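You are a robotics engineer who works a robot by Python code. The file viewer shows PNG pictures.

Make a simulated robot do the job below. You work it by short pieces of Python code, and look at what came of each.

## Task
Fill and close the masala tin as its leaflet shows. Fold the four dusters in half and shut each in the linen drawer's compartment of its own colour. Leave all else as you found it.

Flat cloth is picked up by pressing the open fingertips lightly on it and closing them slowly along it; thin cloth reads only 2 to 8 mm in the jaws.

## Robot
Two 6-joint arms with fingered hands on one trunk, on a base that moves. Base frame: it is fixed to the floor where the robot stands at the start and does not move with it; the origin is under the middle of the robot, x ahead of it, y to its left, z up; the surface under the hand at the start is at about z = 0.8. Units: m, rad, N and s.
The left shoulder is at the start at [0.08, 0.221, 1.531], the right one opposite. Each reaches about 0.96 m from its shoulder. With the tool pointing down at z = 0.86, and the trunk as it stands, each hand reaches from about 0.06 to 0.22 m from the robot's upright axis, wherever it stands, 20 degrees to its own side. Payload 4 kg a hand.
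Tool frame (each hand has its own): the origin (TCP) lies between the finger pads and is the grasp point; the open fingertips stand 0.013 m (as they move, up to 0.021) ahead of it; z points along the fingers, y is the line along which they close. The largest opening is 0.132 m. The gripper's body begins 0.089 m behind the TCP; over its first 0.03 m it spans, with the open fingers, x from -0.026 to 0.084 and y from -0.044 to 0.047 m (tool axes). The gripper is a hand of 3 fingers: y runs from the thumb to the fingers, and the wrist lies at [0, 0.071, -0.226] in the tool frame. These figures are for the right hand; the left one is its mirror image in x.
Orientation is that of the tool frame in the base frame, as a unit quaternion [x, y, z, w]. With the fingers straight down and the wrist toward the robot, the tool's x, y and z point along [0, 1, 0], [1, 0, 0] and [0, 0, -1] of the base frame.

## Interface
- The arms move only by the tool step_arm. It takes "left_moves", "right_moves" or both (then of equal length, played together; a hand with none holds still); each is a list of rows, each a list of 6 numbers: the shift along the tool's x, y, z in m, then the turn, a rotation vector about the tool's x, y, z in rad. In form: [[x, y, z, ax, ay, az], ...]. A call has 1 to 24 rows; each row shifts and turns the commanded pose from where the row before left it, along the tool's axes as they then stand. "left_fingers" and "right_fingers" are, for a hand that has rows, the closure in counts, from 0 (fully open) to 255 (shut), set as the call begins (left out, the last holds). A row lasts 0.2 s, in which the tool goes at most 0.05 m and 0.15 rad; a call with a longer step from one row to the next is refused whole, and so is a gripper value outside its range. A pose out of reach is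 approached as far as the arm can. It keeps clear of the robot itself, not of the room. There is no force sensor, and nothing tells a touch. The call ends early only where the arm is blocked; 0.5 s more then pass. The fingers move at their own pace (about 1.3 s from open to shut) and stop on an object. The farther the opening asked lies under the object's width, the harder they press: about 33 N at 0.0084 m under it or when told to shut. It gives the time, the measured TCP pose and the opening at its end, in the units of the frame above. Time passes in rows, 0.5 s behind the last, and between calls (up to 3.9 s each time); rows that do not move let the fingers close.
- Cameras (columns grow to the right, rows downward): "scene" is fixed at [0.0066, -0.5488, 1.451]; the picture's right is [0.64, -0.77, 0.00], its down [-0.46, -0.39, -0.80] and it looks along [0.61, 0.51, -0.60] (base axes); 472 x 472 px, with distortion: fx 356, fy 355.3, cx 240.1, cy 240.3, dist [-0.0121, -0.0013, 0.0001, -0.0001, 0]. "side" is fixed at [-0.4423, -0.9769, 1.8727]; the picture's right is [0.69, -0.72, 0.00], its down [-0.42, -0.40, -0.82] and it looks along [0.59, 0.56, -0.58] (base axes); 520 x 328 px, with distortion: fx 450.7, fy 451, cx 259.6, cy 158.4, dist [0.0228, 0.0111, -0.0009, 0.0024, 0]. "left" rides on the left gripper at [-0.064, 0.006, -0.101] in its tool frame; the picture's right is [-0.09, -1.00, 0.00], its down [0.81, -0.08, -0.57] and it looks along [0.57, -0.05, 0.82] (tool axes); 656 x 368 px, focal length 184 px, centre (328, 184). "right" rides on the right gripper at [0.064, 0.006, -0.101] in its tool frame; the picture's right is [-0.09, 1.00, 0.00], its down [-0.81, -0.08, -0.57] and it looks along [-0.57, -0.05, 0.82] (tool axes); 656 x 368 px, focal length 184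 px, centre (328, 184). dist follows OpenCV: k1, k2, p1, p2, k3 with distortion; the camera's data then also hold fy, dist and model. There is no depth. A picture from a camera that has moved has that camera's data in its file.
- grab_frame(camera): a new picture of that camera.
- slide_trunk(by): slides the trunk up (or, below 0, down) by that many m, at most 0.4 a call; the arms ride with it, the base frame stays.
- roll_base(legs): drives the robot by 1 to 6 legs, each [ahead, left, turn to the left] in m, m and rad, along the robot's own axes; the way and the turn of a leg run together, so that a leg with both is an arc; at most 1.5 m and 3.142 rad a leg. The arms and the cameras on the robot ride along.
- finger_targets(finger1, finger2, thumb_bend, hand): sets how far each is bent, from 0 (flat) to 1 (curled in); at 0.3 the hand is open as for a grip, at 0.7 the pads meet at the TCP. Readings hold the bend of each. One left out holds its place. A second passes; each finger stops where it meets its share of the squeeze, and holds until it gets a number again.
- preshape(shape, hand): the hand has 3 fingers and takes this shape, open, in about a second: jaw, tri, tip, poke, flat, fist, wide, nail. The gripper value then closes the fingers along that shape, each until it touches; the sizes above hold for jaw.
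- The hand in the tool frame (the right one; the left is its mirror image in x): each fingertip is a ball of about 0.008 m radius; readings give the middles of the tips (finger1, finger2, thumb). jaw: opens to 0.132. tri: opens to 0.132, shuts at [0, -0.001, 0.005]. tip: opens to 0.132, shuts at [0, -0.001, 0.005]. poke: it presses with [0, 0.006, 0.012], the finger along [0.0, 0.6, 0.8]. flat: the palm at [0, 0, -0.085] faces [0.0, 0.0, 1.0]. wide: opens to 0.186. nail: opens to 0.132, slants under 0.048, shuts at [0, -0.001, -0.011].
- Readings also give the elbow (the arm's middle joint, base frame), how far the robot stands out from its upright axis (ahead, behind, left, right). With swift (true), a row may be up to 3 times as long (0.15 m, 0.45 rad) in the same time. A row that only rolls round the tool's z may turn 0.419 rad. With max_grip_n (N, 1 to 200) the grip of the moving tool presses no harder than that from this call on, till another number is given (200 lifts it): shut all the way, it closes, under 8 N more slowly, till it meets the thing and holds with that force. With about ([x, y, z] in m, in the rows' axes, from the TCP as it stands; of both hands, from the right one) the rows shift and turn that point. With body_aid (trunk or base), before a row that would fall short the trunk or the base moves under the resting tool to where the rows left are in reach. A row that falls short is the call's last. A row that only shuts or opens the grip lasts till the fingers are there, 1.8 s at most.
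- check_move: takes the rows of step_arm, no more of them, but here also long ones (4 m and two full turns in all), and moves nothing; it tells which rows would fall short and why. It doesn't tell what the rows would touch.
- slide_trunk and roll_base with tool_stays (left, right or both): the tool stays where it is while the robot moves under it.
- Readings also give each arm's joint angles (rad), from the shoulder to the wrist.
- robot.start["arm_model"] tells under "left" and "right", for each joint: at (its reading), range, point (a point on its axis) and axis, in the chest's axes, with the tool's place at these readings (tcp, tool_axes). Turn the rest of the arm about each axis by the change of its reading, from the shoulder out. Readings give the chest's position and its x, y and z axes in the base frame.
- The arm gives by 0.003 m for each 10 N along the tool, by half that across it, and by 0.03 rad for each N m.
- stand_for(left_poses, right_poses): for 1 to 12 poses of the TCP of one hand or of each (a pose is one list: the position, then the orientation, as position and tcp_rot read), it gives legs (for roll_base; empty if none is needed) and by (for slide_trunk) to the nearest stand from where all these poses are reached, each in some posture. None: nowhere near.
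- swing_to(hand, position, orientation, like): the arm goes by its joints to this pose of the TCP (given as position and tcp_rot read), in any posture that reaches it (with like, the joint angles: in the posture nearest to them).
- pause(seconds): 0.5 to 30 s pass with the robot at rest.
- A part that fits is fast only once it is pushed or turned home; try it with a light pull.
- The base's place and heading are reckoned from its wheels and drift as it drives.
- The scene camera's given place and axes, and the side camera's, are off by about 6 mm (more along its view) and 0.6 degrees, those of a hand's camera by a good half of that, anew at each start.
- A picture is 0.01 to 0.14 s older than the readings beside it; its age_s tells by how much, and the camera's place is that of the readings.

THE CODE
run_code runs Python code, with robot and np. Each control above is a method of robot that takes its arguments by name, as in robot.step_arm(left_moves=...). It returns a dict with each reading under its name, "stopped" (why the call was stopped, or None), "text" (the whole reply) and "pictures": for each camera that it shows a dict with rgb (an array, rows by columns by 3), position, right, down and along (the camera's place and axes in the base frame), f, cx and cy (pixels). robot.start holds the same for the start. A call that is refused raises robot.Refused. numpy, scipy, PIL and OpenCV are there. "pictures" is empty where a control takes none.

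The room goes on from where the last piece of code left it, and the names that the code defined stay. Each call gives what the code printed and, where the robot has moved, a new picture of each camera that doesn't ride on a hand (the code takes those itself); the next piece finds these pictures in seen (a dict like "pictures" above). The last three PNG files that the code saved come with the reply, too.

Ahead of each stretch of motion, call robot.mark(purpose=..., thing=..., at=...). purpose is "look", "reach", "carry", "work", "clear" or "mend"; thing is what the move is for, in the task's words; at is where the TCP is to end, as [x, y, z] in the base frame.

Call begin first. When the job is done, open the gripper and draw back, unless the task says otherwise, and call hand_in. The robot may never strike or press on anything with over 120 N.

Request:
begin()

```text
The code runs in /workdir/runs/start0.
time: 0.0
left_position: [0.4421, 0.5942, 0.937]
left_tcp_rot: [0.707, 0.707, 0.0, -0.001]
left_width: 0.1317
left_shape: jaw
left_bend: [0.3, 0.3, 0.3]
left_fingertips: [[-0.0135, 0.0737, 0.0048], [0.0119, 0.074, 0.0048], [0.0002, -0.0752, 0.0043]]
left_joint angles: [0.712, 0.557, 0.0, 0.925, -0.48, -2.0, -0.798]
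left_elbow: [0.2547, 0.3731, 1.2323]
right_position: [0.5761, -0.012, 0.9365]
right_tcp_rot: [0.707, 0.707, -0.001, 0.0]
right_width: 0.132
right_shape: jaw
right_bend: [0.3, 0.3, 0.3]
right_fingertips: [[0.0122, 0.0746, 0.0054], [-0.0119, 0.0736, 0.006], [-0.0006, -0.0744, 0.004]]
right_joint angles: [-0.354, 0.709, 0.0, 0.658, 0.25, -2.021, 0.386]
right_elbow: [0.3382, -0.1272, 1.271]
trunk travel left (down, up): [-0.783, 0.057]
robot x, y, heading: [0.0029, 0.0026, 0.001]
stands out: [0.711, 0.29, 0.65, 0.31]
chest position: [0.0044, 0.0024, 1.5303]
chest axes: [[1.0, 0.0, -0.003], [0.0, 1.0, -0.0016], [0.003, 0.0016, 1.0]]
at 0 s; pictures: scene, side
```

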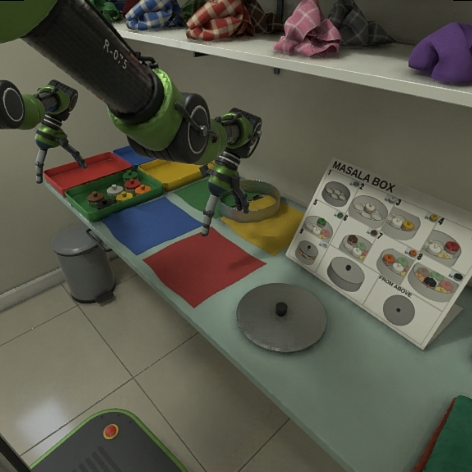

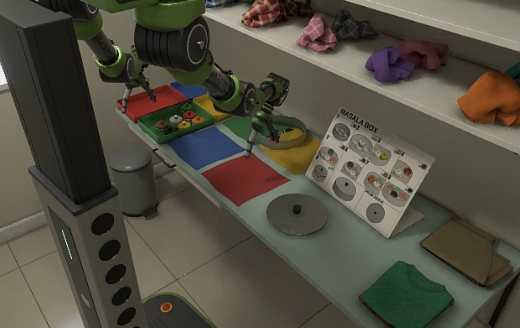

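```python
from PIL import Image
import cv2, os
print(robot.start.keys())
print(robot.start['text'])
print(robot.start['arm_model'])
def save(p,name,s=1,crop=None):
    im=p['rgb'] if isinstance(p,dict) else p
    if crop: im=im[crop[1]:crop[3],crop[0]:crop[2]]
    im=cv2.resize(im,None,fx=s,fy=s,interpolation=cv2.INTER_CUBIC)
    Image.fromarray(im).save(name)
P0=robot.start['pictures']
for k,v in P0.items(): print(k,{a:b for a,b in v.items() if a!='rgb'})
L=robot.grab_frame(camera='left'); R=robot.grab_frame(camera='right')
print(L.keys()); print(L['text'])
L0=L['pictures']['left'];R0=R['pictures']['right']
print({a:b for a,b in L0.items() if a!='rgb'})
save(L0,'l.png',2);save(R0,'r.png',2);save(P0['scene'],'s.png',5,(272,140,472,360))
```

```text
dict_keys(['stopped', 'text', 'time', 'left_position', 'left_tcp_rot', 'left_width', 'left_shape', 'left_bend', 'left_fingertips', 'left_joint angles', 'left_elbow', 'right_position', 'right_tcp_rot', 'right_width', 'right_shape', 'right_bend', 'right_fingertips', 'right_joint angles', 'right_elbow', 'trunk travel left (down, up)', 'robot x, y, heading', 'stands out', 'chest position', 'chest axes', 'pictures', 'arm_model'])
time: 0.0
left_position: [0.4421, 0.5942, 0.937]
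left_tcp_rot: [0.707, 0.707, 0.0, -0.001]
left_width: 0.1317
left_shape: jaw
left_bend: [0.3, 0.3, 0.3]
left_fingertips: [[-0.0135, 0.0737, 0.0048], [0.0119, 0.074, 0.0048], [0.0002, -0.0752, 0.0043]]
left_joint angles: [0.712, 0.557, 0.0, 0.925, -0.48, -2.0, -0.798]
left_elbow: [0.2547, 0.3731, 1.2323]
right_position: [0.5761, -0.012, 0.9365]
right_tcp_rot: [0.707, 0.707, -0.001, 0.0]
right_width: 0.132
right_shape: jaw
right_bend: [0.3, 0.3, 0.3]
right_fingertips: [[0.0122, 0.0746, 0.0054], [-0.0119, 0.0736, 0.006], [-0.0006, -0.0744, 0.004]]
right_joint angles: [-0.354, 0.709, 0.0, 0.658, 0.25, -2.021, 0.386]
right_elbow: [0.3382, -0.1272, 1.271]
trunk travel left (down, up): [-0.783, 0.057]
robot x, y, heading: [0.0029, 0.0026, 0.001]
stands out: [0.711, 0.29, 0.65, 0.31]
chest position: [0.0044, 0.0024, 1.5303]
chest axes: [[1.0, 0.0, -0.003], [0.0, 1.0, -0.0016], [0.003, 0.0016, 1.0]]
{'left': {'at': [0.71244, 0.55711, 0.0, 0.9259, -0.47962, -1.99962, -0.79814], 'range': [[-1.8675, 1.8675], [-1.15192, 2.16421], [0.0, 0.0], [0.03491, 2.56563], [-2.86234, 2.86234], [-2.00713, 2.00713], [-3.00197, 3.00197]], 'point': [[0.075, 0.2182, 0.1043], [0.0753, 0.2184, 0.0007], [0.1207, 0.2574, -0.0946], [0.2507, 0.3696, -0.2967], [0.3308, 0.4387, -0.3438], [0.5062, 0.5902, -0.3634], [0.4614, 0.5904, -0.4172]], 'axis': [[-0.003, -0.0016, 1.0], [0.6537, -0.7567, 0.0008], [0.0, 0.0, 0.0], [0.6537, -0.7567, 0.0008], [-0.7541, -0.6514, 0.0843], [0.5508, -0.697, -0.4591], [0.6389, -0.0019, 0.7693]], 'slides': [False, False, False, False, False, False, False], 'tcp': [0.4366, 0.5908, -0.5893], 'tool_axes': [[0.0001, 1.0, 0.0023], [1.0, -0.0001, 0.005], [0.005, 0.0023, -1.0]]}, 'right': {'at': [-0.35343, 0.7093, 0.0, 0.65834, 0.24941, -2.02022, 0.38572], 'range': [[-1.8675, 1.8675], [-1.15192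, 2.16421], [0.0, 0.0], [0.03491, 2.56563], [-2.86234, 2.86234], [-2.00713, 2.00713], [-3.00197, 3.00197]], 'point': [[0.075, -0.2234, 0.1036], [0.0753, -0.2233, 0.0], [0.1444, -0.1978, -0.0851], [0.3323, -0.1283, -0.2589], [0.4259, -0.0938, -0.3178], [0.6397, -0.0149, -0.3639], [0.595, -0.0148, -0.4177]], 'axis': [[0.003, 0.0016, -1.0], [0.3461, -0.9382, -0.0004], [0.0, 0.0, 0.0], [0.3461, -0.9382, -0.0004], [0.9195, 0.3393, -0.1983], [0.2895, -0.926, -0.2423], [-0.639, 0.0015, -0.7692]], 'slides': [False, False, False, False, False, False, False], 'tcp': [0.5701, -0.0144, -0.5899], 'tool_axes': [[0.0, 1.0, 0.002], [1.0, 0.0, 0.0049], [0.0049, 0.002, -1.0]]}}
scene {'position': array([ 0.0066, -0.5488,  1.451 ]), 'right': array([ 0.6407, -0.7678,  0.    ]), 'down': array([-0.4619, -0.3854, -0.7988]), 'along': array([ 0.6134,  0.5118, -0.6015]), 'f': 356.0, 'cx': 240.1, 'cy': 240.3, 'fy': 355.3, 'dist': array([-0.0121, -0.0013,  0.0001, -0.0001,  0.    ]), 'model': 'radial', 'age_s': 0.093}
right {'position': array([0.5811, 0.0527, 1.0379]), 'right': array([ 0.9956, -0.0938, -0.0016]), 'down': array([-0.0758, -0.8148,  0.5747]), 'along': array([-0.0552, -0.5721, -0.8183]), 'f': 183.6, 'cx': 328.0, 'cy': 184.0, 'age_s': 0.033}
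left {'position': array([0.4489, 0.5287, 1.038 ]), 'right': array([-9.957e-01, -9.210e-02,  9.000e-04]), 'down': array([-0.0748,  0.8153,  0.5742]), 'along': array([-0.0537,  0.5717, -0.8187]), 'f': 183.6, 'cx': 328.0, 'cy': 184.0, 'age_s': 0.043}
side {'position': array([-0.4423, -0.9769,  1.8727]), 'right': array([ 0.6906, -0.7232,  0.    ]), 'down': array([-0.4173, -0.3985, -0.8167]), 'along': array([ 0.5907,  0.5641, -0.577 ]), 'f': 450.7, 'cx': 259.6, 'cy': 158.4, 'fy': 451.0, 'dist': array([ 0.0228,  0.0111, -0.0009,  0.0024,  0.    ]), 'model': 'radial', 'age_s': 0.102}
dict_keys(['stopped', 'text', 'taken', 'pictures'])
taken
{'position': array([0.4489, 0.5287, 1.038 ]), 'right': array([-9.957e-01, -9.210e-02,  9.000e-04]), 'down': array([-0.0748,  0.8153,  0.5742]), 'along': array([-0.0537,  0.5717, -0.8187]), 'f': 183.6, 'cx': 328.0, 'cy': 184.0, 'age_s': 0.043}
at 0 s; pictures: l.png, r.png, s.png
```

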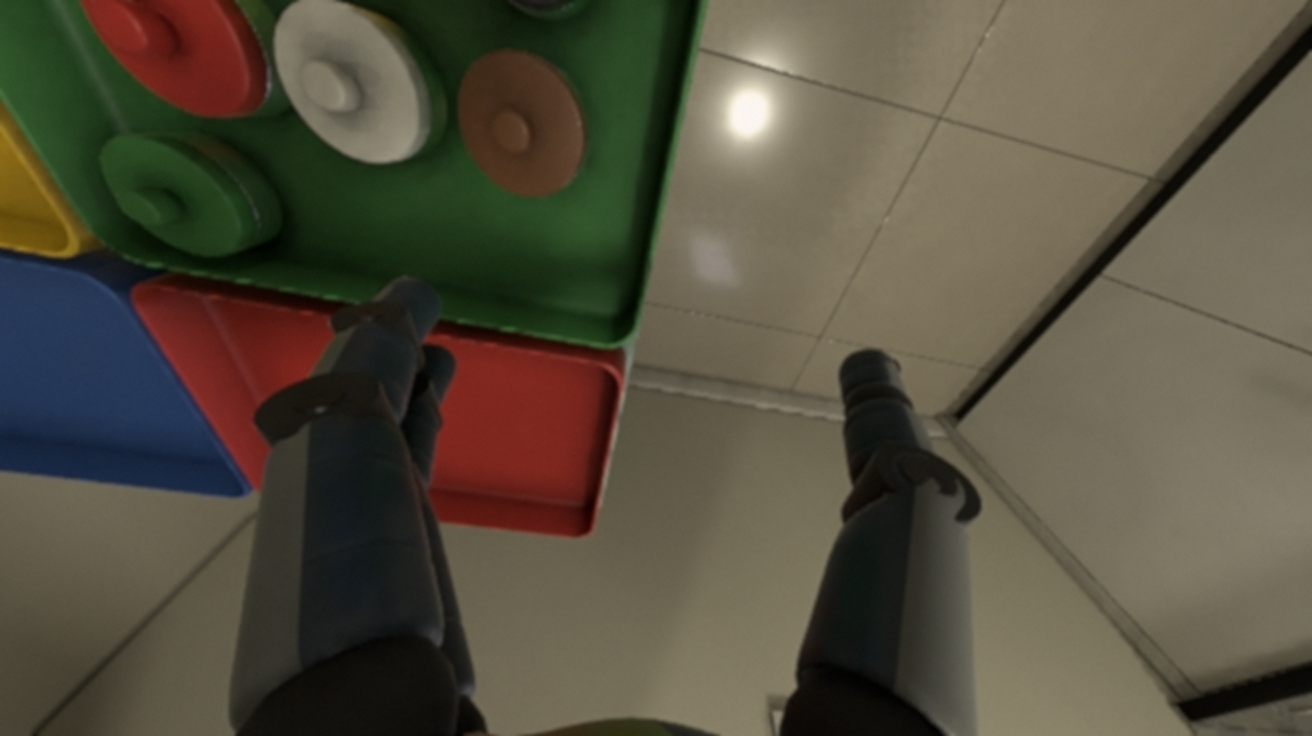

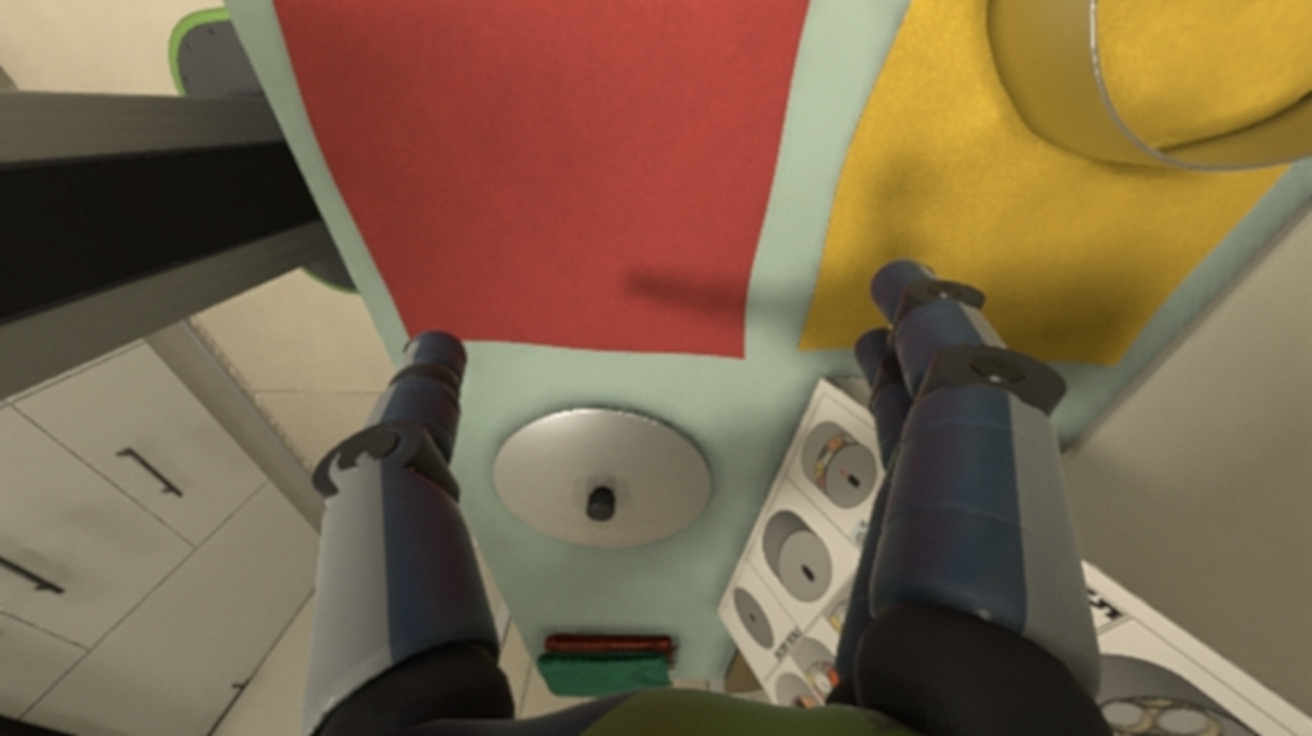

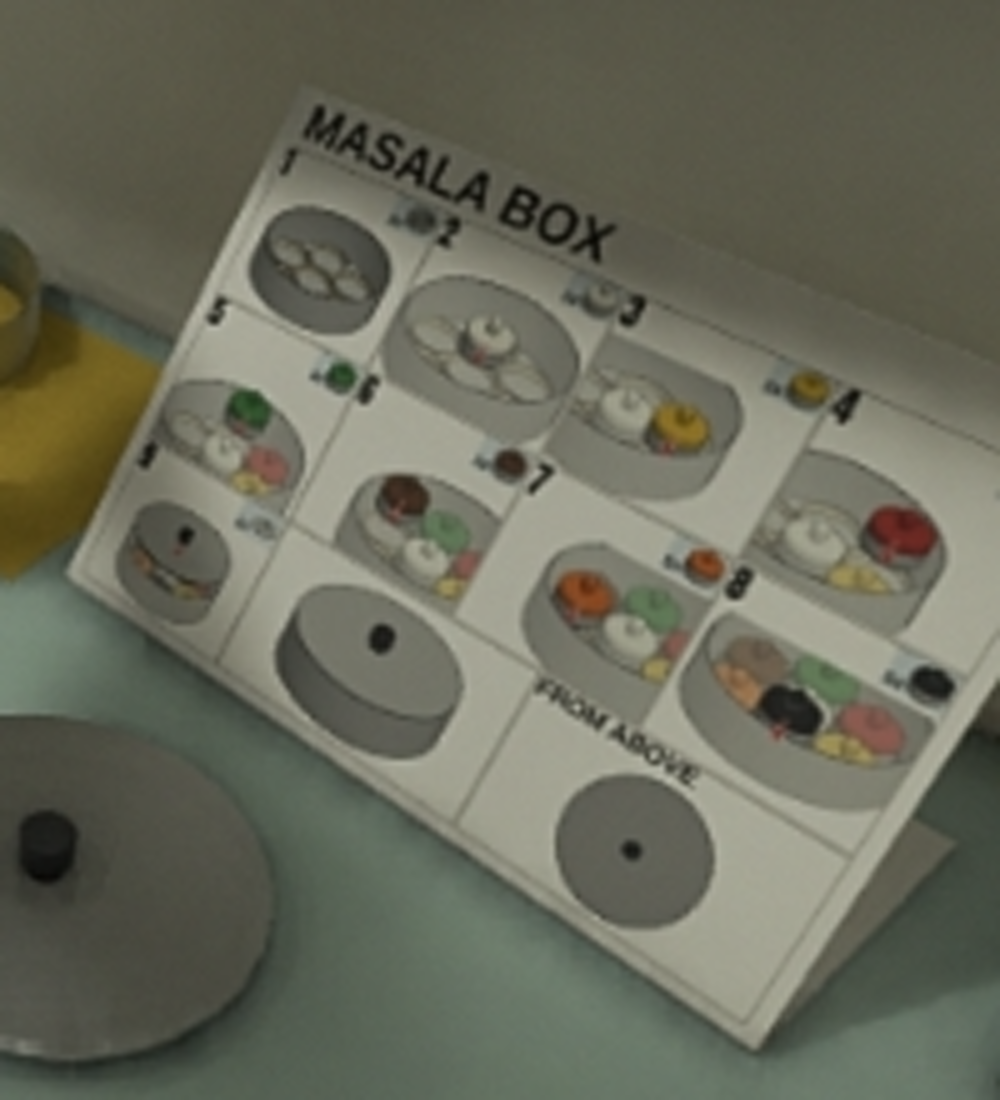

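```python
save(P0['scene'],'s1.png',5,(30,120,310,320))
save(P0['side'],'s2.png',5,(90,60,340,260))
save(P0['side'],'s3.png',3)
```

```text
at 0 s; pictures: s1.png, s2.png, s3.png
```

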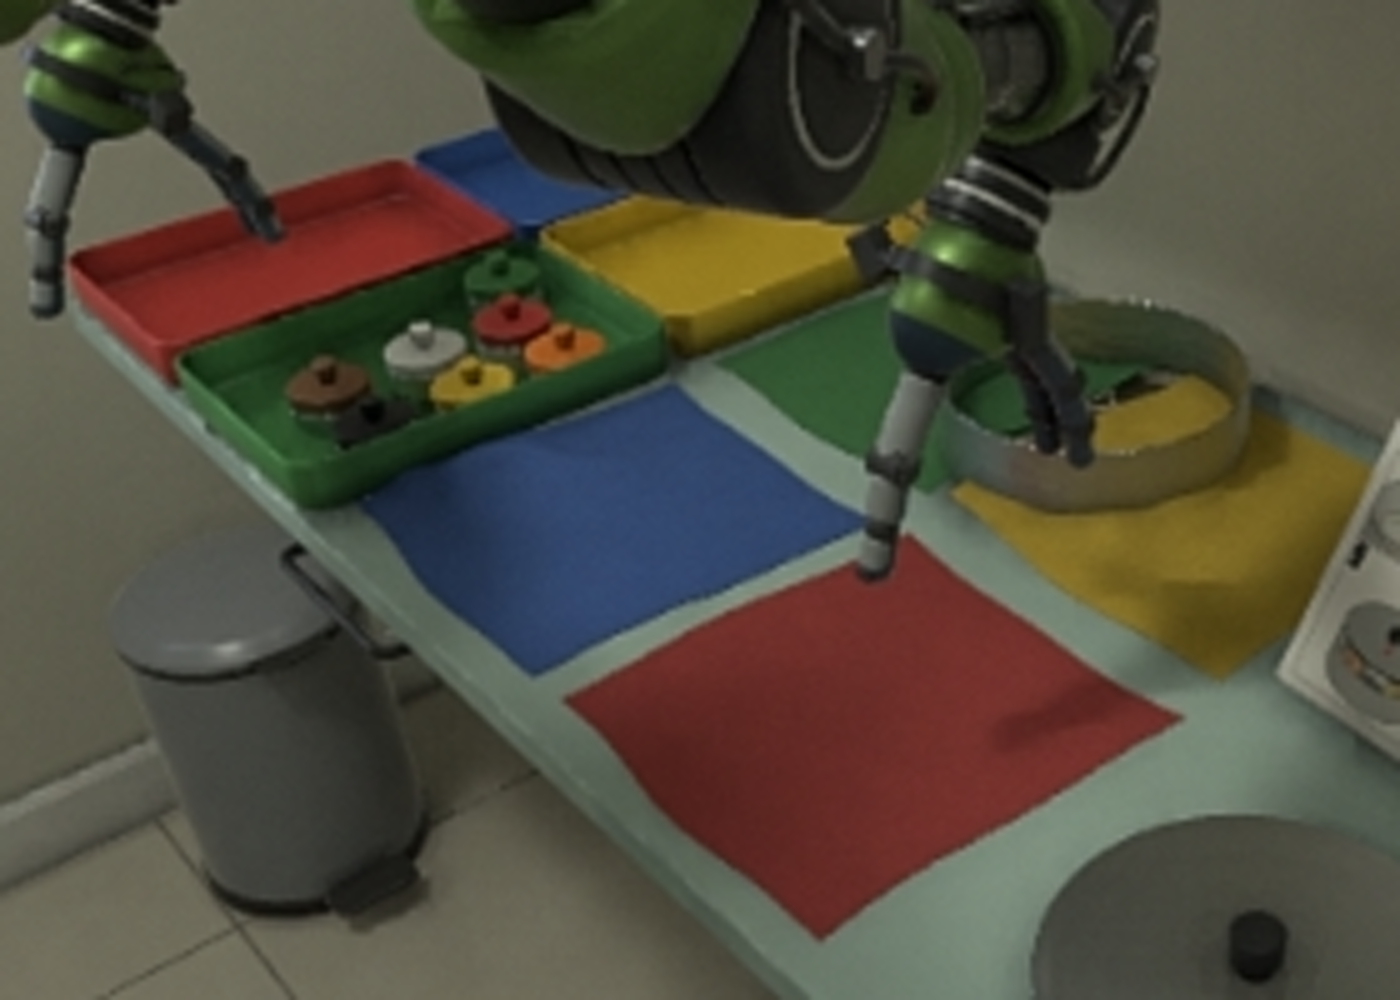

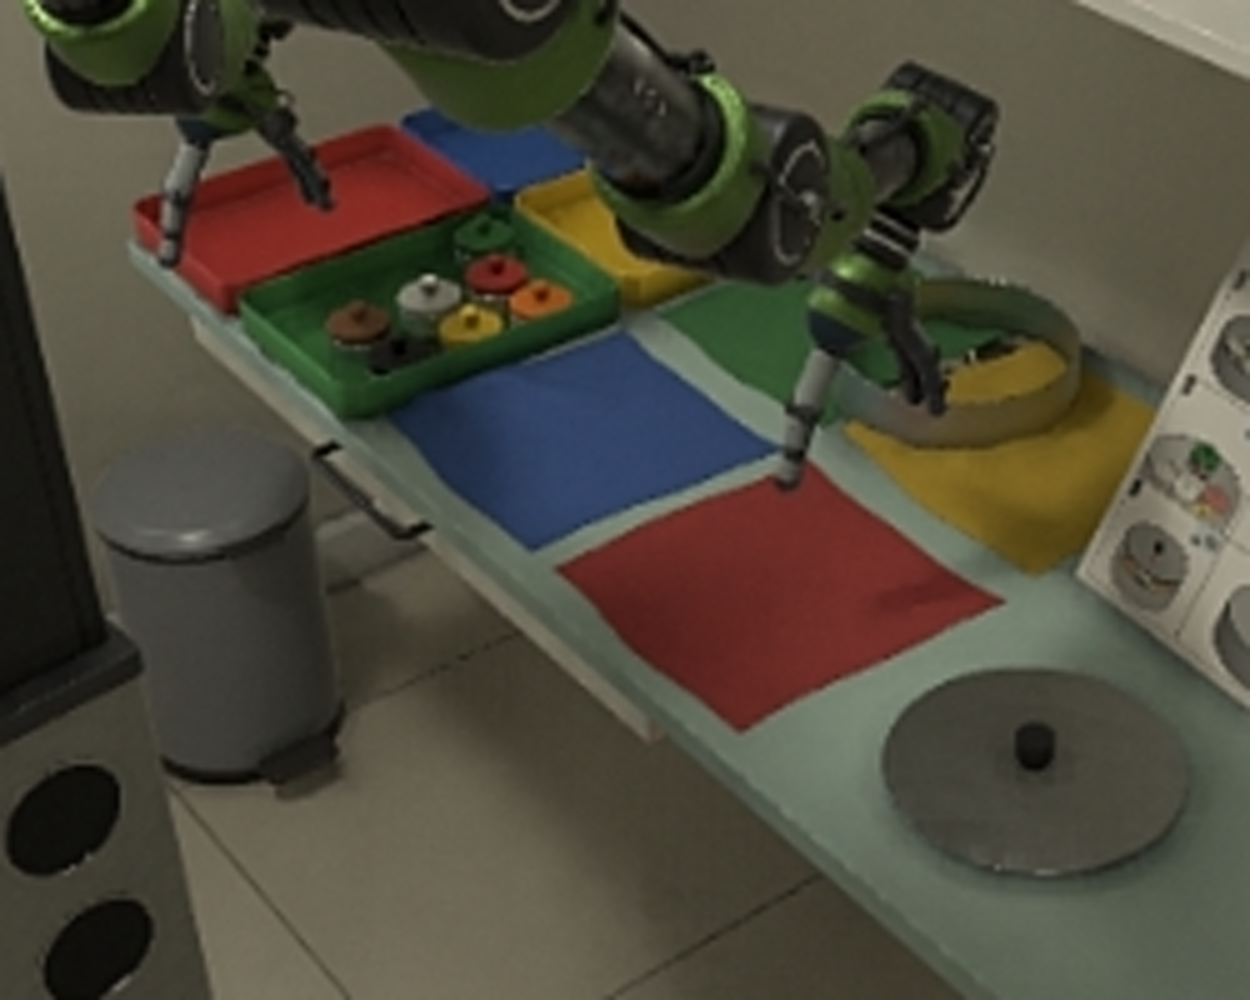

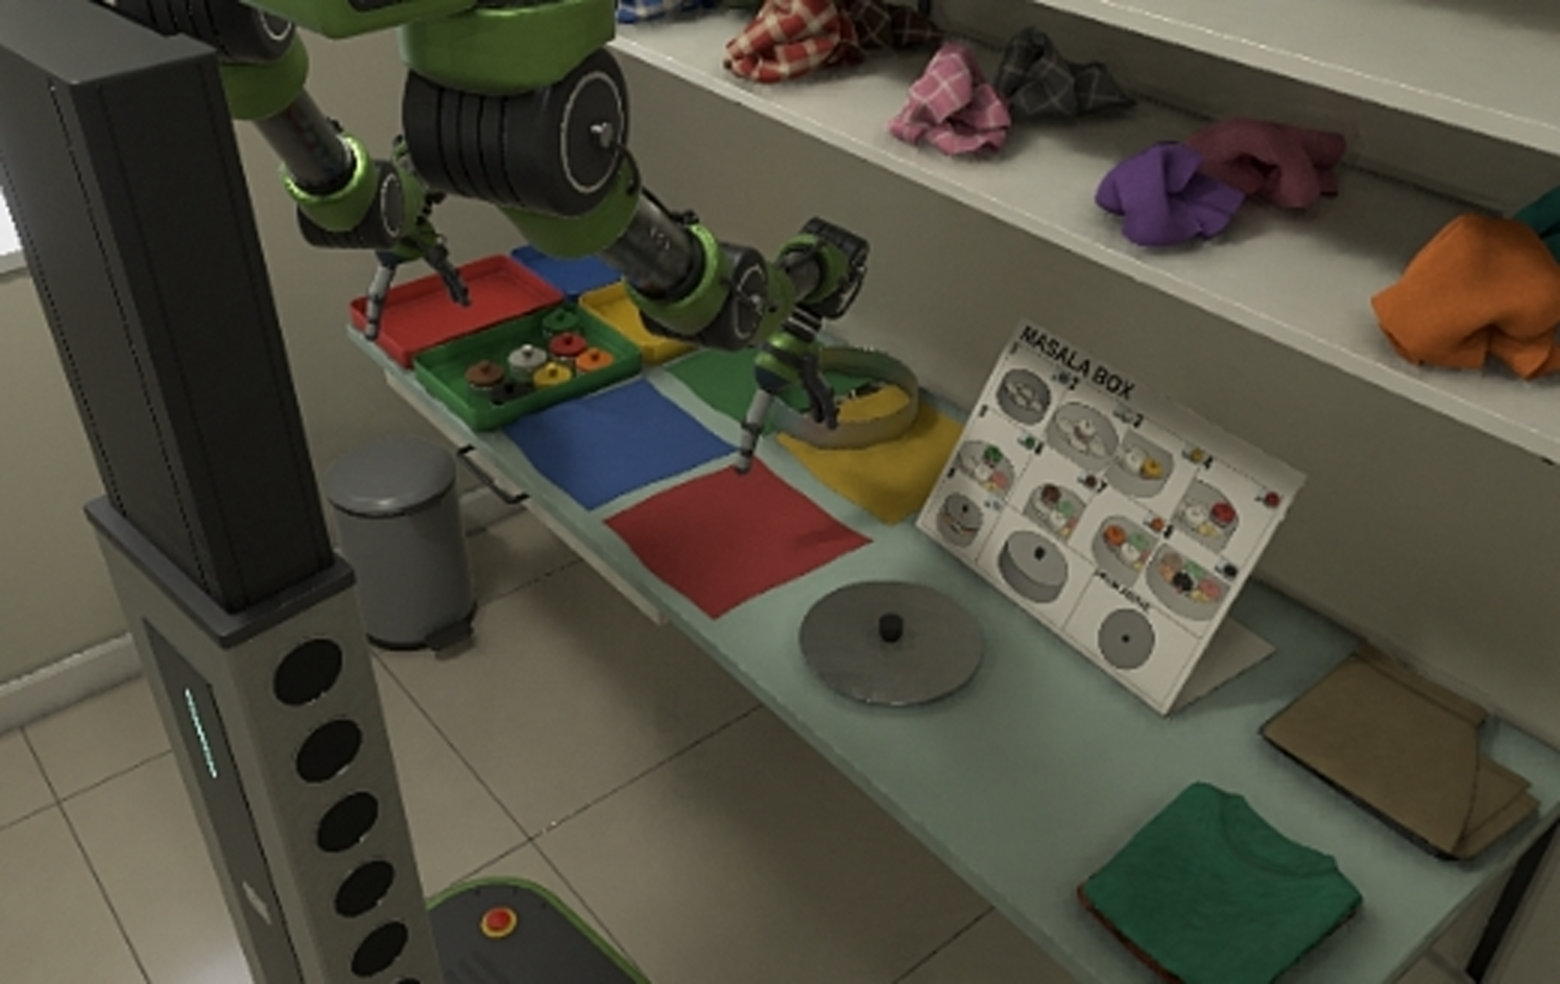

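```python
from scipy.spatial.transform import Rotation as Rot
def Kof(p): return np.array([[p['f'],0,p['cx']],[0,p.get('fy',p['f']),p['cy']],[0,0,1.]])
def Rof(p):
    M=np.array([p['right'],p['down'],p['along']],float)
    u,s,vt=np.linalg.svd(M); return u@vt
def proj(p,X):
    X=np.atleast_2d(np.array(X,float)); c=(X-p['position'])@Rof(p).T
    x=c[:,0]/c[:,2];y=c[:,1]/c[:,2]
    if 'dist' in p:
        k1,k2,p1,p2,k3=p['dist']; r2=x*x+y*y; g=1+k1*r2+k2*r2*r2+k3*r2**3
        x,y=x*g+2*p1*x*y+p2*(r2+2*x*x), y*g+p1*(r2+2*y*y)+2*p2*x*y
    uv=np.stack([p['f']*x+p['cx'],p.get('fy',p['f'])*y+p['cy']],1)
    uv[c[:,2]<=0.005]=-1e4
    return uv
def ray(p,uv):
    uv=np.array(uv,float).reshape(-1,1,2)
    n=cv2.undistortPoints(uv,Kof(p),np.array(p.get('dist',np.zeros(5)),float)).reshape(-1,2)
    d=np.c_[n,np.ones(len(n))]@Rof(p); return d/np.linalg.norm(d,axis=1,keepdims=True)
def onz(p,uv,z):
    d=ray(p,uv); t=(z-p['position'][2])/d[:,2]; r=p['position']+d*t[:,None]
    return r[0] if len(r)==1 else r
def tri(*obs):
    A=np.zeros((3,3));b=np.zeros(3)
    for p,uv in obs:
        d=ray(p,uv)[0];M=np.eye(3)-np.outer(d,d);A+=M;b+=M@p['position']
    X=np.linalg.solve(A,b)
    return X,[np.round(proj(p,X)[0]-uv,1) for p,uv in obs]
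def top(p,z,xr,yr,res=0.001,grid=0.05,name=None,gain=1):
    # picture: up=+x, left=+y
    xs=np.arange(xr[1],xr[0],-res);ys=np.arange(yr[1],yr[0],-res)
    Y,X=np.meshgrid(ys,xs)
    uv=proj(p,np.c_[X.ravel(),Y.ravel(),np.full(X.size,z)]).astype(np.float32)
    im=cv2.remap(p['rgb'],uv[:,0].reshape(X.shape),uv[:,1].reshape(X.shape),cv2.INTER_CUBIC)
    im=np.clip(im.astype(float)*gain,0,255).astype(np.uint8)
    if grid:
        ov=im.copy()
        for gx in np.arange(np.ceil(xr[0]/grid)*grid,xr[1],grid):
            r=int(round((xr[1]-gx)/res)); cv2.line(ov,(0,r),(im.shape[1],r),(255,255,255),1); cv2.putText(im,'%.2f'%gx,(2,r-2),0,0.4,(255,255,0),1);cv2.putText(ov,'%.2f'%gx,(2,r-2),0,0.4,(255,255,0),1)
        for gy in np.arange(np.ceil(yr[0]/grid)*grid,yr[1],grid):
            c=int(round((yr[1]-gy)/res)); cv2.line(ov,(c,0),(c,im.shape[0]),(255,255,255),1); cv2.putText(im,'%.2f'%gy,(c+2,12),0,0.4,(255,255,0),1);cv2.putText(ov,'%.2f'%gy,(c+2,12),0,0.4,(255,255,0),1)
        im=cv2.addWeighted(im,0.75,ov,0.25,0)
    if name: Image.fromarray(im).save(name)
    return im
np.set_printoptions(precision=4,suppress=True)
S0=P0['scene'];D0=P0['side']
def s1(u,v): return (30+(u+.5)/5-.5,120+(v+.5)/5-.5)
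def s2(u,v): return (90+(u+.5)/5-.5,60+(v+.5)/5-.5)
def h(u,v): return ((u+.5)/2-.5,(v+.5)/2-.5)
print('red far right',tri((S0,s1(1184,717)),(D0,s2(1004,602)),(R0,h(745,358))))
print('red near right',tri((S0,s1(822,940)),(D0,s2(742,731))))
print('red near left',tri((S0,s1(565,700)),(D0,s2(556,569))))
print('yellow near right',tri((S0,s1(1222,680)),(D0,s2(1036,576)),(R0,h(800,349))))
print('lid knob',tri((S0,s1(1257,932)),(D0,s2(1035,736)),(R0,h(600,508))))
print('white knob',tri((S0,s1(421,328)),(D0,s2(430,281)),(L0,h(325,86))))
print('brown knob',tri((S0,s1(326,364)),(D0,s2(357,309)),(L0,h(511,131))))
print('green knob',tri((S0,s1(501,261)),(D0,s2(487,226)),(L0,h(145,208))))
top(S0,0.8,(0.35,1.05),(-0.5,0.95),name='t1.png',gain=1.3);top(D0,0.8,(0.35,1.05),(-0.5,0.95),name='t2.png',gain=1.3)
top(R0,0.8,(0.35,1.05),(-0.5,0.3),name='t3.png')
```

```text
red far right (array([ 0.6369, -0.1141,  0.7966]), [array([-1.4,  0. ]), array([0.6, 0.3]), array([1.1, 0.9])])
red near right (array([ 0.3824, -0.0873,  0.8099]), [array([-1.3, -0.3]), array([0.9, 0.3])])
red near left (array([0.445 , 0.1978, 0.7685]), [array([-0.5, -0.9]), array([0.3, 0.7])])
yellow near right (array([ 0.6795, -0.1104,  0.7955]), [array([-1.3, -0.2]), array([0.5, 0.5]), array([1.2, 0.9])])
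lid knob (array([ 0.5016, -0.2537,  0.8297]), [array([-2. ,  0.3]), array([0.1, 0.5]), array([2. , 1.6])])
white knob (array([0.5893, 0.5334, 0.8429]), [array([-1. , -0.6]), array([0.7, 0.6]), array([-0.7,  0.6])])
brown knob (array([0.5152, 0.5422, 0.8415]), [array([-1.7, -0.4]), array([0.9, 0.6]), array([-2.3, -0. ])])
green knob (array([0.7026, 0.5932, 0.8354]), [array([-0.5, -0.8]), array([0.7, 0.1]), array([ 4.6, -0.1])])
at 0 s; pictures: t1.png, t2.png, t3.png
```

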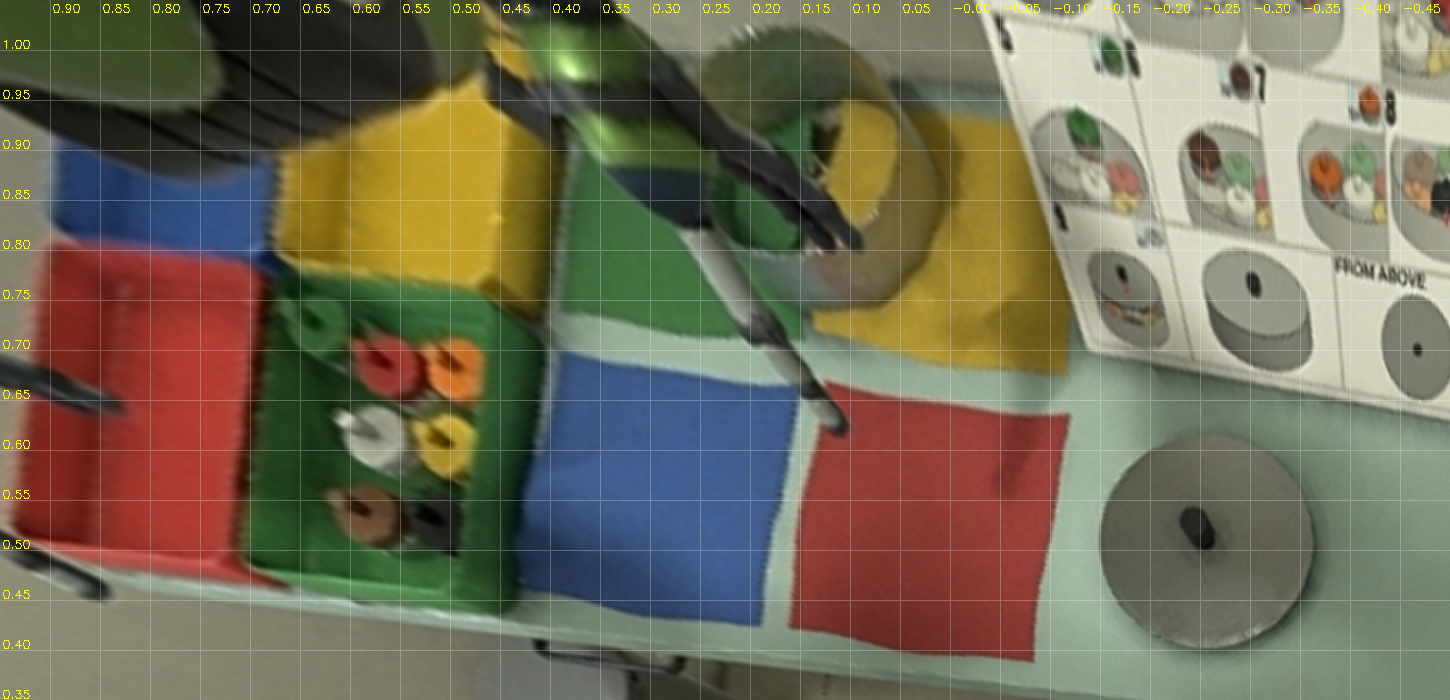

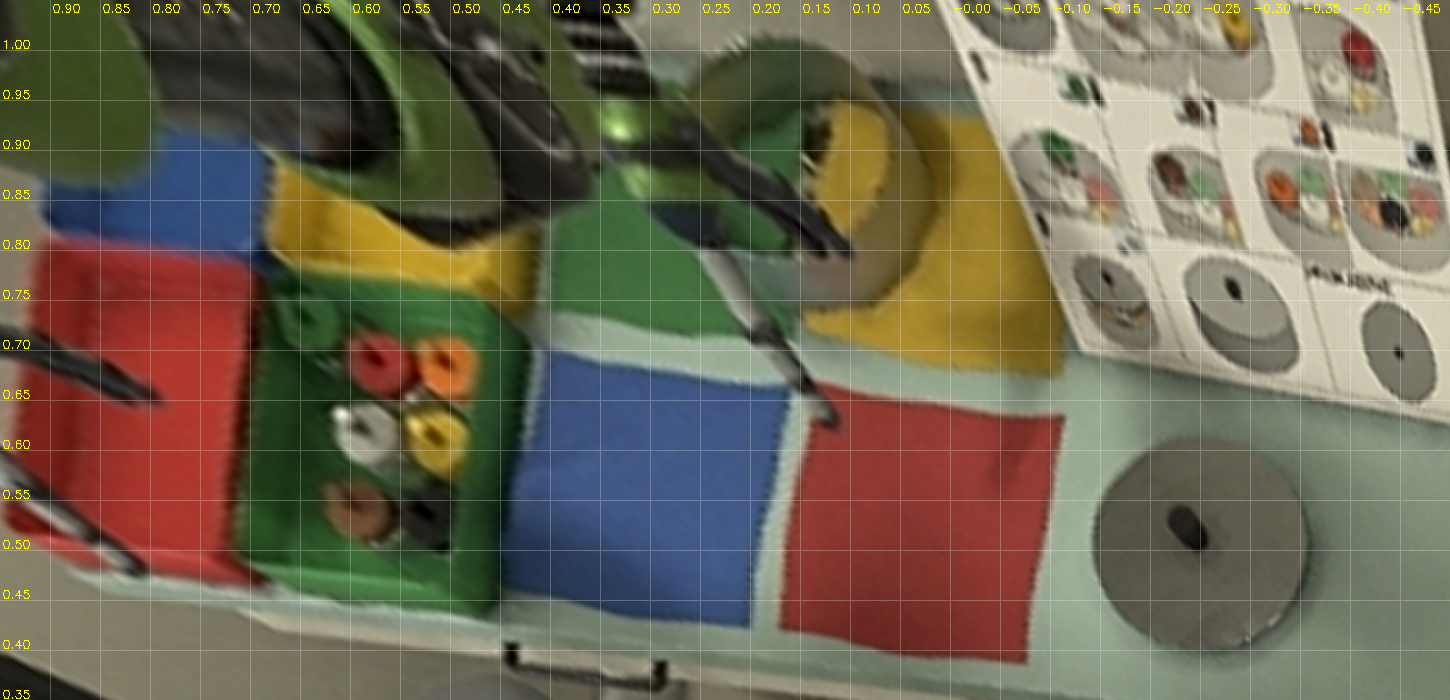

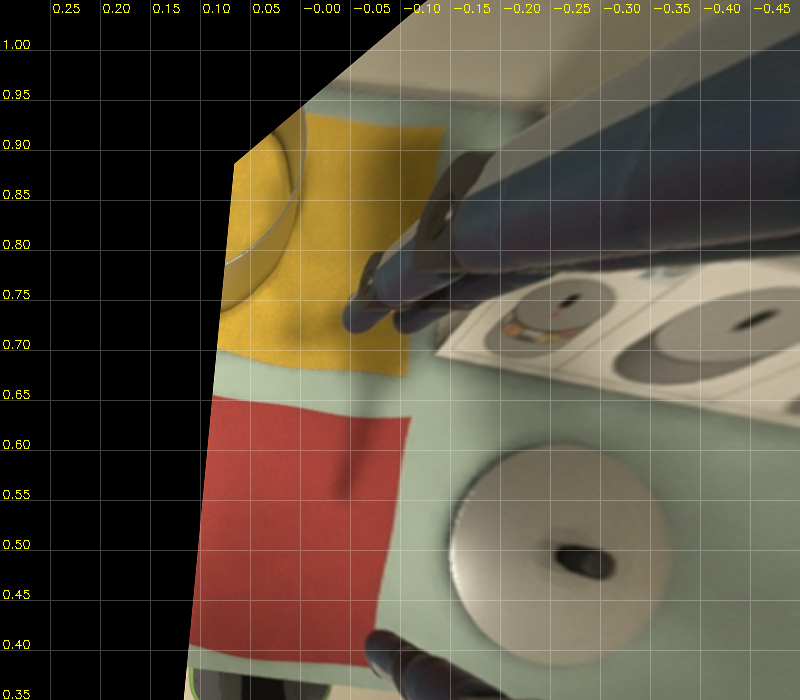

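```python
save(S0,'a.png',3,(0,0,472,160));save(D0,'b.png',3,(150,0,520,200))
def lin(u,v,x0,y0,s): return (x0+(u+.5)/s-.5,y0+(v+.5)/s-.5)
# table edge
for p,pts in ((S0,[s1(800,975),s1(500,700),s1(200,430),(380,452)]),(D0,[s2(1000,965),s2(700,740),s2(300,390)])):
    print(onz(p,pts,0.797))
print('handle R',tri((S0,s1(385,654)),(D0,s2(405,533))))
print('handle L',tri((S0,s1(286,560)),(D0,s2(316,458))))
AM=robot.start['arm_model']
def fk(side,q):
    m=AM[side];T=np.eye(4);pts=[]
    for i in range(7):
        a=np.array(m['axis'][i],float);pt=np.array(m['point'][i])
        pts.append((T@np.r_[pt,1])[:3])
        if np.linalg.norm(a)<.5: continue
        Rm=Rot.from_rotvec(a/np.linalg.norm(a)*(q[i]-m['at'][i])).as_matrix()
        A=np.eye(4);A[:3,:3]=Rm;A[:3,3]=pt-Rm@pt;T=T@A
    E=np.eye(4);E[:3,:3]=np.array(m['tool_axes']).T;E[:3,3]=m['tcp']
    return T@E,np.array(pts)
from scipy.optimize import least_squares
def ik(side,pos,Rm,chest,yaw=0,q0=None):
    Rc=Rot.from_euler('z',yaw).as_matrix()
    p=Rc.T@(np.array(pos)-chest);Rr=Rc.T@Rm
    rg=np.array(AM[side]['range']);idx=[0,1,3,4,5,6]
    def f(x):
        q=np.zeros(7);q[idx]=x;T,_=fk(side,q)
        return np.r_[T[:3,3]-p,0.2*Rot.from_matrix(T[:3,:3]@Rr.T).as_rotvec()]
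    x0=np.clip(np.array(q0 if q0 is not None else AM[side]['at'])[idx],rg[idx,0]+1e-3,rg[idx,1]-1e-3)
    r=least_squares(f,x0,bounds=(rg[idx,0],rg[idx,1]),xtol=1e-6,ftol=1e-8)
    q=np.zeros(7);q[idx]=r.x
    return q,np.linalg.norm(r.fun),fk(side,q)[1]@Rc.T+chest
def Rd(yaw,tilt=0,roll=0):
    # tool down; yaw (deg) = heading of tool y (thumb->fingers); tilt: about tool x ; roll about tool y
    B=np.array([[0,1,0],[1,0,0],[0,0,-1.]]).T
    return Rot.from_euler('z',yaw,degrees=True).as_matrix()@B@Rot.from_euler('x',tilt,degrees=True).as_matrix()@Rot.from_euler('y',roll,degrees=True).as_matrix()
for side in ('right',):
  for sg in (1,-1):
    q=None
    for yaw in range(0,200,20):
        q,e,pts=ik(side,[0.6,0,0.95],Rd(sg*yaw),np.array([0.0,0,1.53]),q0=q);print(sg*yaw,q.round(2),round(e,3))
```

```text
[[ 0.3688 -0.0893  0.797 ]
 [ 0.4012  0.1908  0.797 ]
 [ 0.4452  0.599   0.797 ]
 [ 0.3636 -0.5628  0.797 ]]
[[ 0.3484 -0.3539  0.797 ]
 [ 0.3637 -0.0584  0.797 ]
 [ 0.4378  0.5367  0.797 ]]
handle R (array([0.4429, 0.4088, 0.698 ]), [array([-0.3, -1. ]), array([0.2, 0.8])])
handle L (array([0.4707, 0.5859, 0.6805]), [array([-0.1, -0.9]), array([0. , 0.8])])
0 [-0.36  0.96  0.    0.21  0.23 -1.81  0.34] 0.005
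20 [-0.4   0.96  0.    0.21  0.03 -1.84  0.05] 0.007
40 [-0.43  0.96  0.    0.21 -0.17 -1.83 -0.25] 0.006
60 [-0.47  0.95  0.    0.21 -0.37 -1.77 -0.54] 0.0
80 [-0.5   1.03  0.    0.03 -0.53 -1.58 -0.76] 0.007
100 [-0.52  1.02  0.    0.03 -0.66 -1.45 -1.01] 0.02
120 [-0.53  1.01  0.    0.03 -0.75 -1.3  -1.26] 0.035
140 [-0.53  1.    0.    0.03 -0.79 -1.13 -1.54] 0.05
160 [-0.51  1.    0.    0.03 -0.73 -0.93 -1.87] 0.064
180 [-0.47  1.    0.    0.03 -0.52 -0.74 -2.34] 0.075
0 [-0.36  0.96  0.    0.21  0.23 -1.81  0.34] 0.005
-20 [-0.32  1.03  0.    0.03  0.41 -1.65  0.58] 0.001
-40 [-0.3   1.03  0.    0.03  0.57 -1.54  0.84] 0.011
-60 [-0.28  1.02  0.    0.03  0.69 -1.41  1.09] 0.024
-80 [-0.27  1.01  0.    0.03  0.77 -1.25  1.34] 0.039
-100 [-0.28  1.    0.    0.03  0.78 -1.07  1.63] 0.054
-120 [-0.3   1.    0.    0.03  0.69 -0.87  1.99] 0.068
-140 [-0.35  1.    0.    0.03  0.41 -0.69  2.53] 0.077
-160 [-0.37  1.    0.    0.03  0.15 -0.62  3.  ] 0.082
-180 [-0.29  0.98  0.    0.03  0.32 -0.58  3.  ] 0.108
at 0 s; pictures: a.png, b.png
```

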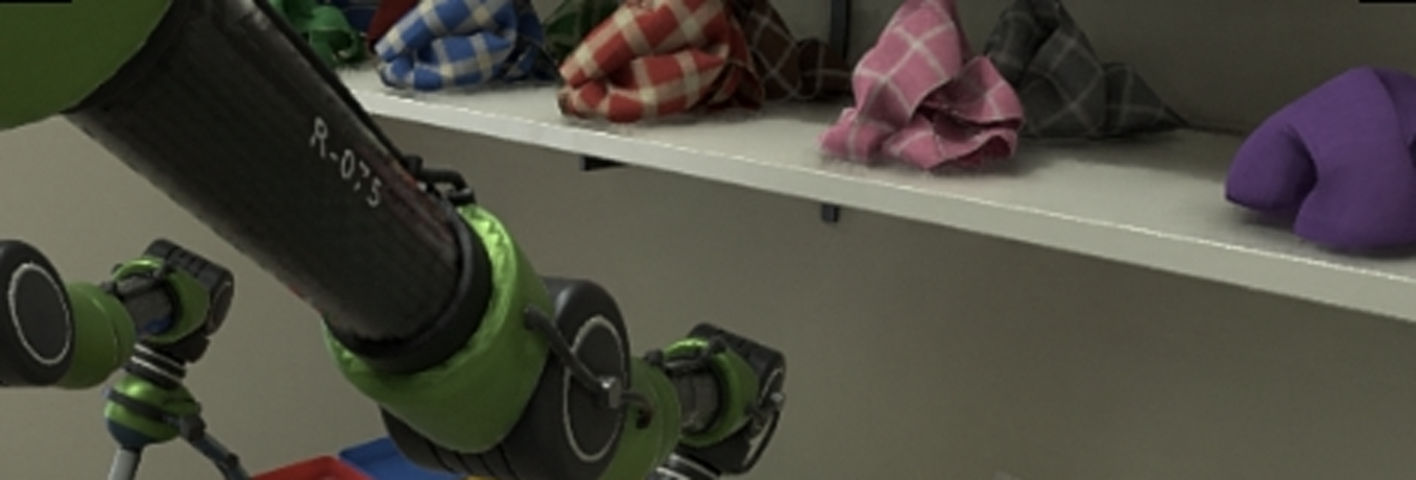

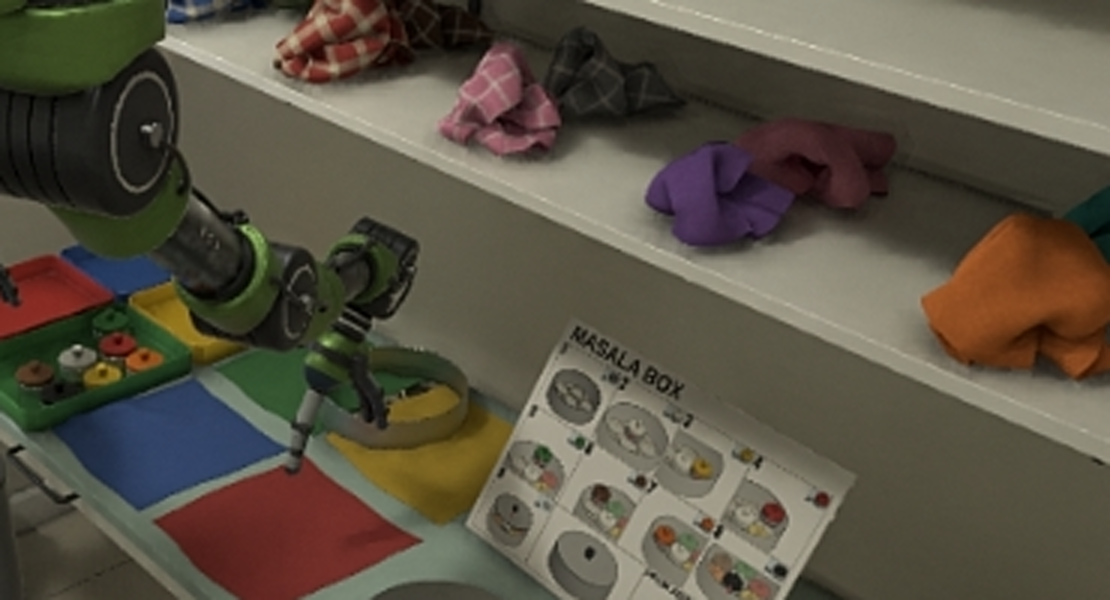

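```python
def plane(p,uv1,uv2):
    d=ray(p,[uv1,uv2]);n=np.cross(d[0],d[1]);n/=np.linalg.norm(n);return n,n@p['position']
n1,d1=plane(S0,lin(390,92,0,0,3),lin(1410,280,0,0,3))
n2,d2=plane(D0,lin(180,42,150,0,3),lin(1105,437,150,0,3))
print('dir',np.cross(n1,n2)/np.linalg.norm(np.cross(n1,n2)))
for y in (-0.3,0,0.3,0.6):
    print('shelf top edge',y,np.linalg.solve(np.array([n1,n2,[0,1,0]]),[d1,d2,y]))
print('pink',tri((S0,lin(823,150,0,0,3)),(D0,lin(441,133,150,0,3))))
print('purple',tri((S0,lin(1227,200,0,0,3)),(D0,lin(646,200,150,0,3))))
print('red',tri((S0,lin(560,100,0,0,3)),(D0,lin(276,62,150,0,3))))
for side in ('right',):
  for sg in (1,-1):
    q=np.array(AM[side]['at'])
    for yaw in range(0,200,20):
        q[3]=max(q[3],0.8)
        q,e,pts=ik(side,[0.55,0,0.95],Rd(sg*yaw),np.array([0.0,0,1.53]),q0=q);print(sg*yaw,q.round(2),round(e,3))
```

```text
dir [0.1183 0.993  0.0006]
shelf top edge -0.3 [ 0.6013 -0.3     1.3253]
shelf top edge 0 [0.6371 0.     1.3254]
shelf top edge 0.3 [0.6728 0.3    1.3256]
shelf top edge 0.6 [0.7085 0.6    1.3258]
pink (array([ 0.6611, -0.0901,  1.3298]), [array([-0.4, -0.1]), array([0.2, 0.1])])
purple (array([ 0.6438, -0.3599,  1.3372]), [array([-1.1, -1.4]), array([0.6, 0.8])])
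red (array([0.6915, 0.1955, 1.3349]), [array([-0.2,  0. ]), array([ 0.2, -0. ])])
0 [-0.39  0.75  0.    0.58  0.27 -2.01  0.43] 0.016
20 [-0.43  0.82  0.    0.44  0.06 -2.01  0.08] 0.016
40 [-0.47  0.8   0.    0.48 -0.16 -2.01 -0.24] 0.016
60 [-0.51  0.67  0.    0.74 -0.38 -2.01 -0.61] 0.012
80 [-0.54  0.55  0.    0.97 -0.55 -1.96 -0.95] 0.0
100 [-0.56  0.47  0.    1.09 -0.66 -1.82 -1.26] 0.0
120 [-0.57  0.39  0.    1.22 -0.7  -1.64 -1.56] 0.0
140 [-0.57  0.32  0.    1.33 -0.67 -1.44 -1.86] 0.0
160 [-0.55  0.26  0.    1.42 -0.56 -1.25 -2.18] 0.0
180 [-0.51  0.21  0.    1.48 -0.36 -1.09 -2.57] 0.0
0 [-0.39  0.75  0.    0.58  0.27 -2.01  0.43] 0.016
-20 [-0.35  0.59  0.    0.9   0.48 -2.01  0.8 ] 0.003
-40 [-0.32  0.51  0.    1.03  0.62 -1.89  1.12] 0.0
-60 [-0.31  0.43  0.    1.16  0.69 -1.73  1.42] 0.0
-80 [-0.31  0.35  0.    1.28  0.69 -1.54  1.71] 0.0
-100 [-0.32  0.29  0.    1.38  0.62 -1.34  2.02] 0.0
-120 [-0.35  0.23  0.    1.45  0.47 -1.16  2.37] 0.0
-140 [-0.4   0.2   0.    1.49  0.22 -1.03  2.8 ] 0.0
-160 [-0.38  0.18  0.    1.5   0.14 -0.98  3.  ] 0.034
-180 [-0.29  0.15  0.    1.51  0.26 -0.9   3.  ] 0.095
at 0 s; pictures: none, as the robot has not moved
```

```python
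print('pedal',onz(S0,s1(375,890),0.03),onz(D0,s2(305,770),0.03))
print('bin foot',onz(S0,s1(290,910),0.0),onz(D0,s2(230,780),0.0))
print('estop',tri((S0,(111,431)),(D0,lin(498,921,0,0,3))))
for z in (0.2,0.3): print(onz(S0,[(110,409),(135,417),(185,465),(60,440)],z))
# column corners
for z in (0.9,1.0,1.1,1.2): print(z,onz(D0,[lin(352,570,0,0,3),lin(228,640,0,0,3),lin(88,508,0,0,3)],z))
# tin rim fit
def fitcirc(obs,x0,fixr=None,fixz=None):
    def f(x):
        z=x[2] if fixz is None else fixz; r=x[3] if fixr is None else fixr
        out=[]
        for p,uvs in obs:
            t=np.linspace(0,2*np.pi,1440);C=proj(p,np.c_[x[0]+r*np.cos(t),x[1]+r*np.sin(t),np.full(t.size,z)])
            cnt=C.astype(np.float32).reshape(-1,1,2)
            out+= [cv2.pointPolygonTest(cnt,(float(u),float(v)),True) for u,v in uvs]
        return np.r_[out,1e-3*(x-x0)]
    r=least_squares(f,np.array(x0,float),diff_step=None,x_scale=0.01,jac=lambda x:np.array([(f(x+d)-f(x-d))/4e-4 for d in np.eye(4)*2e-4]).T)
    return r.x,np.round(r.fun[:-4],1)
print(fitcirc([(S0,[s1(*a) for a in [(1150,303),(1215,330),(1250,380),(1215,428),(1130,452),(1000,440),(945,400),(1080,298)]]),
 (D0,[s2(*a) for a in [(990,282),(1050,305),(1080,350),(1040,395),(980,412),(870,400),(930,278)]]),
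 (R0,[h(*a) for a in [(1093,20),(1105,95),(1150,150),(1220,170),(1300,162)]])],np.array([0.84,0.11,0.85,0.1])))
```

```text
pedal [0.5792 0.895  0.03  ] [0.5716 0.9019 0.03  ]
bin foot [0.5134 0.9712 0.    ] [ 0.5144  0.9837 -0.    ]
estop (array([0.1567, 0.1408, 0.2442]), [array([-2. , -0.8]), array([1.5, 0.8])])
[[ 0.2077  0.2277  0.2   ]
 [ 0.2477  0.1351  0.2   ]
 [ 0.2548 -0.1133  0.2   ]
 [ 0.0368  0.2642  0.2   ]]
[[ 0.1917  0.1656  0.3   ]
 [ 0.2285  0.0805  0.3   ]
 [ 0.2349 -0.1481  0.3   ]
 [ 0.0344  0.1992  0.3   ]]
0.9 [[ 0.0846  0.1978  0.9   ]
 [-0.0699  0.1899  0.9   ]
 [-0.0696  0.5296  0.9   ]]
1.0 [[ 0.0304  0.077   1.    ]
 [-0.1082  0.07    1.    ]
 [-0.1079  0.3748  1.    ]]
1.1 [[-0.0237 -0.0438  1.1   ]
 [-0.1465 -0.05    1.1   ]
 [-0.1462  0.2199  1.1   ]]
1.2 [[-0.0779 -0.1645  1.2   ]
 [-0.1848 -0.17    1.2   ]
 [-0.1845  0.065   1.2   ]]
(array([0.8434, 0.1143, 0.849 , 0.1078]), array([ 0.4,  0.9,  0.1, -0.7, -0.4, -0.7,  0.1,  0.6,  0.6,  1.4,  1.4,
       -0.2, -1.2, -3.1, -0.1, -0.6,  0.7,  1.5, -0.3, -2.2]))
at 0 s; pictures: none, as the robot has not moved
```

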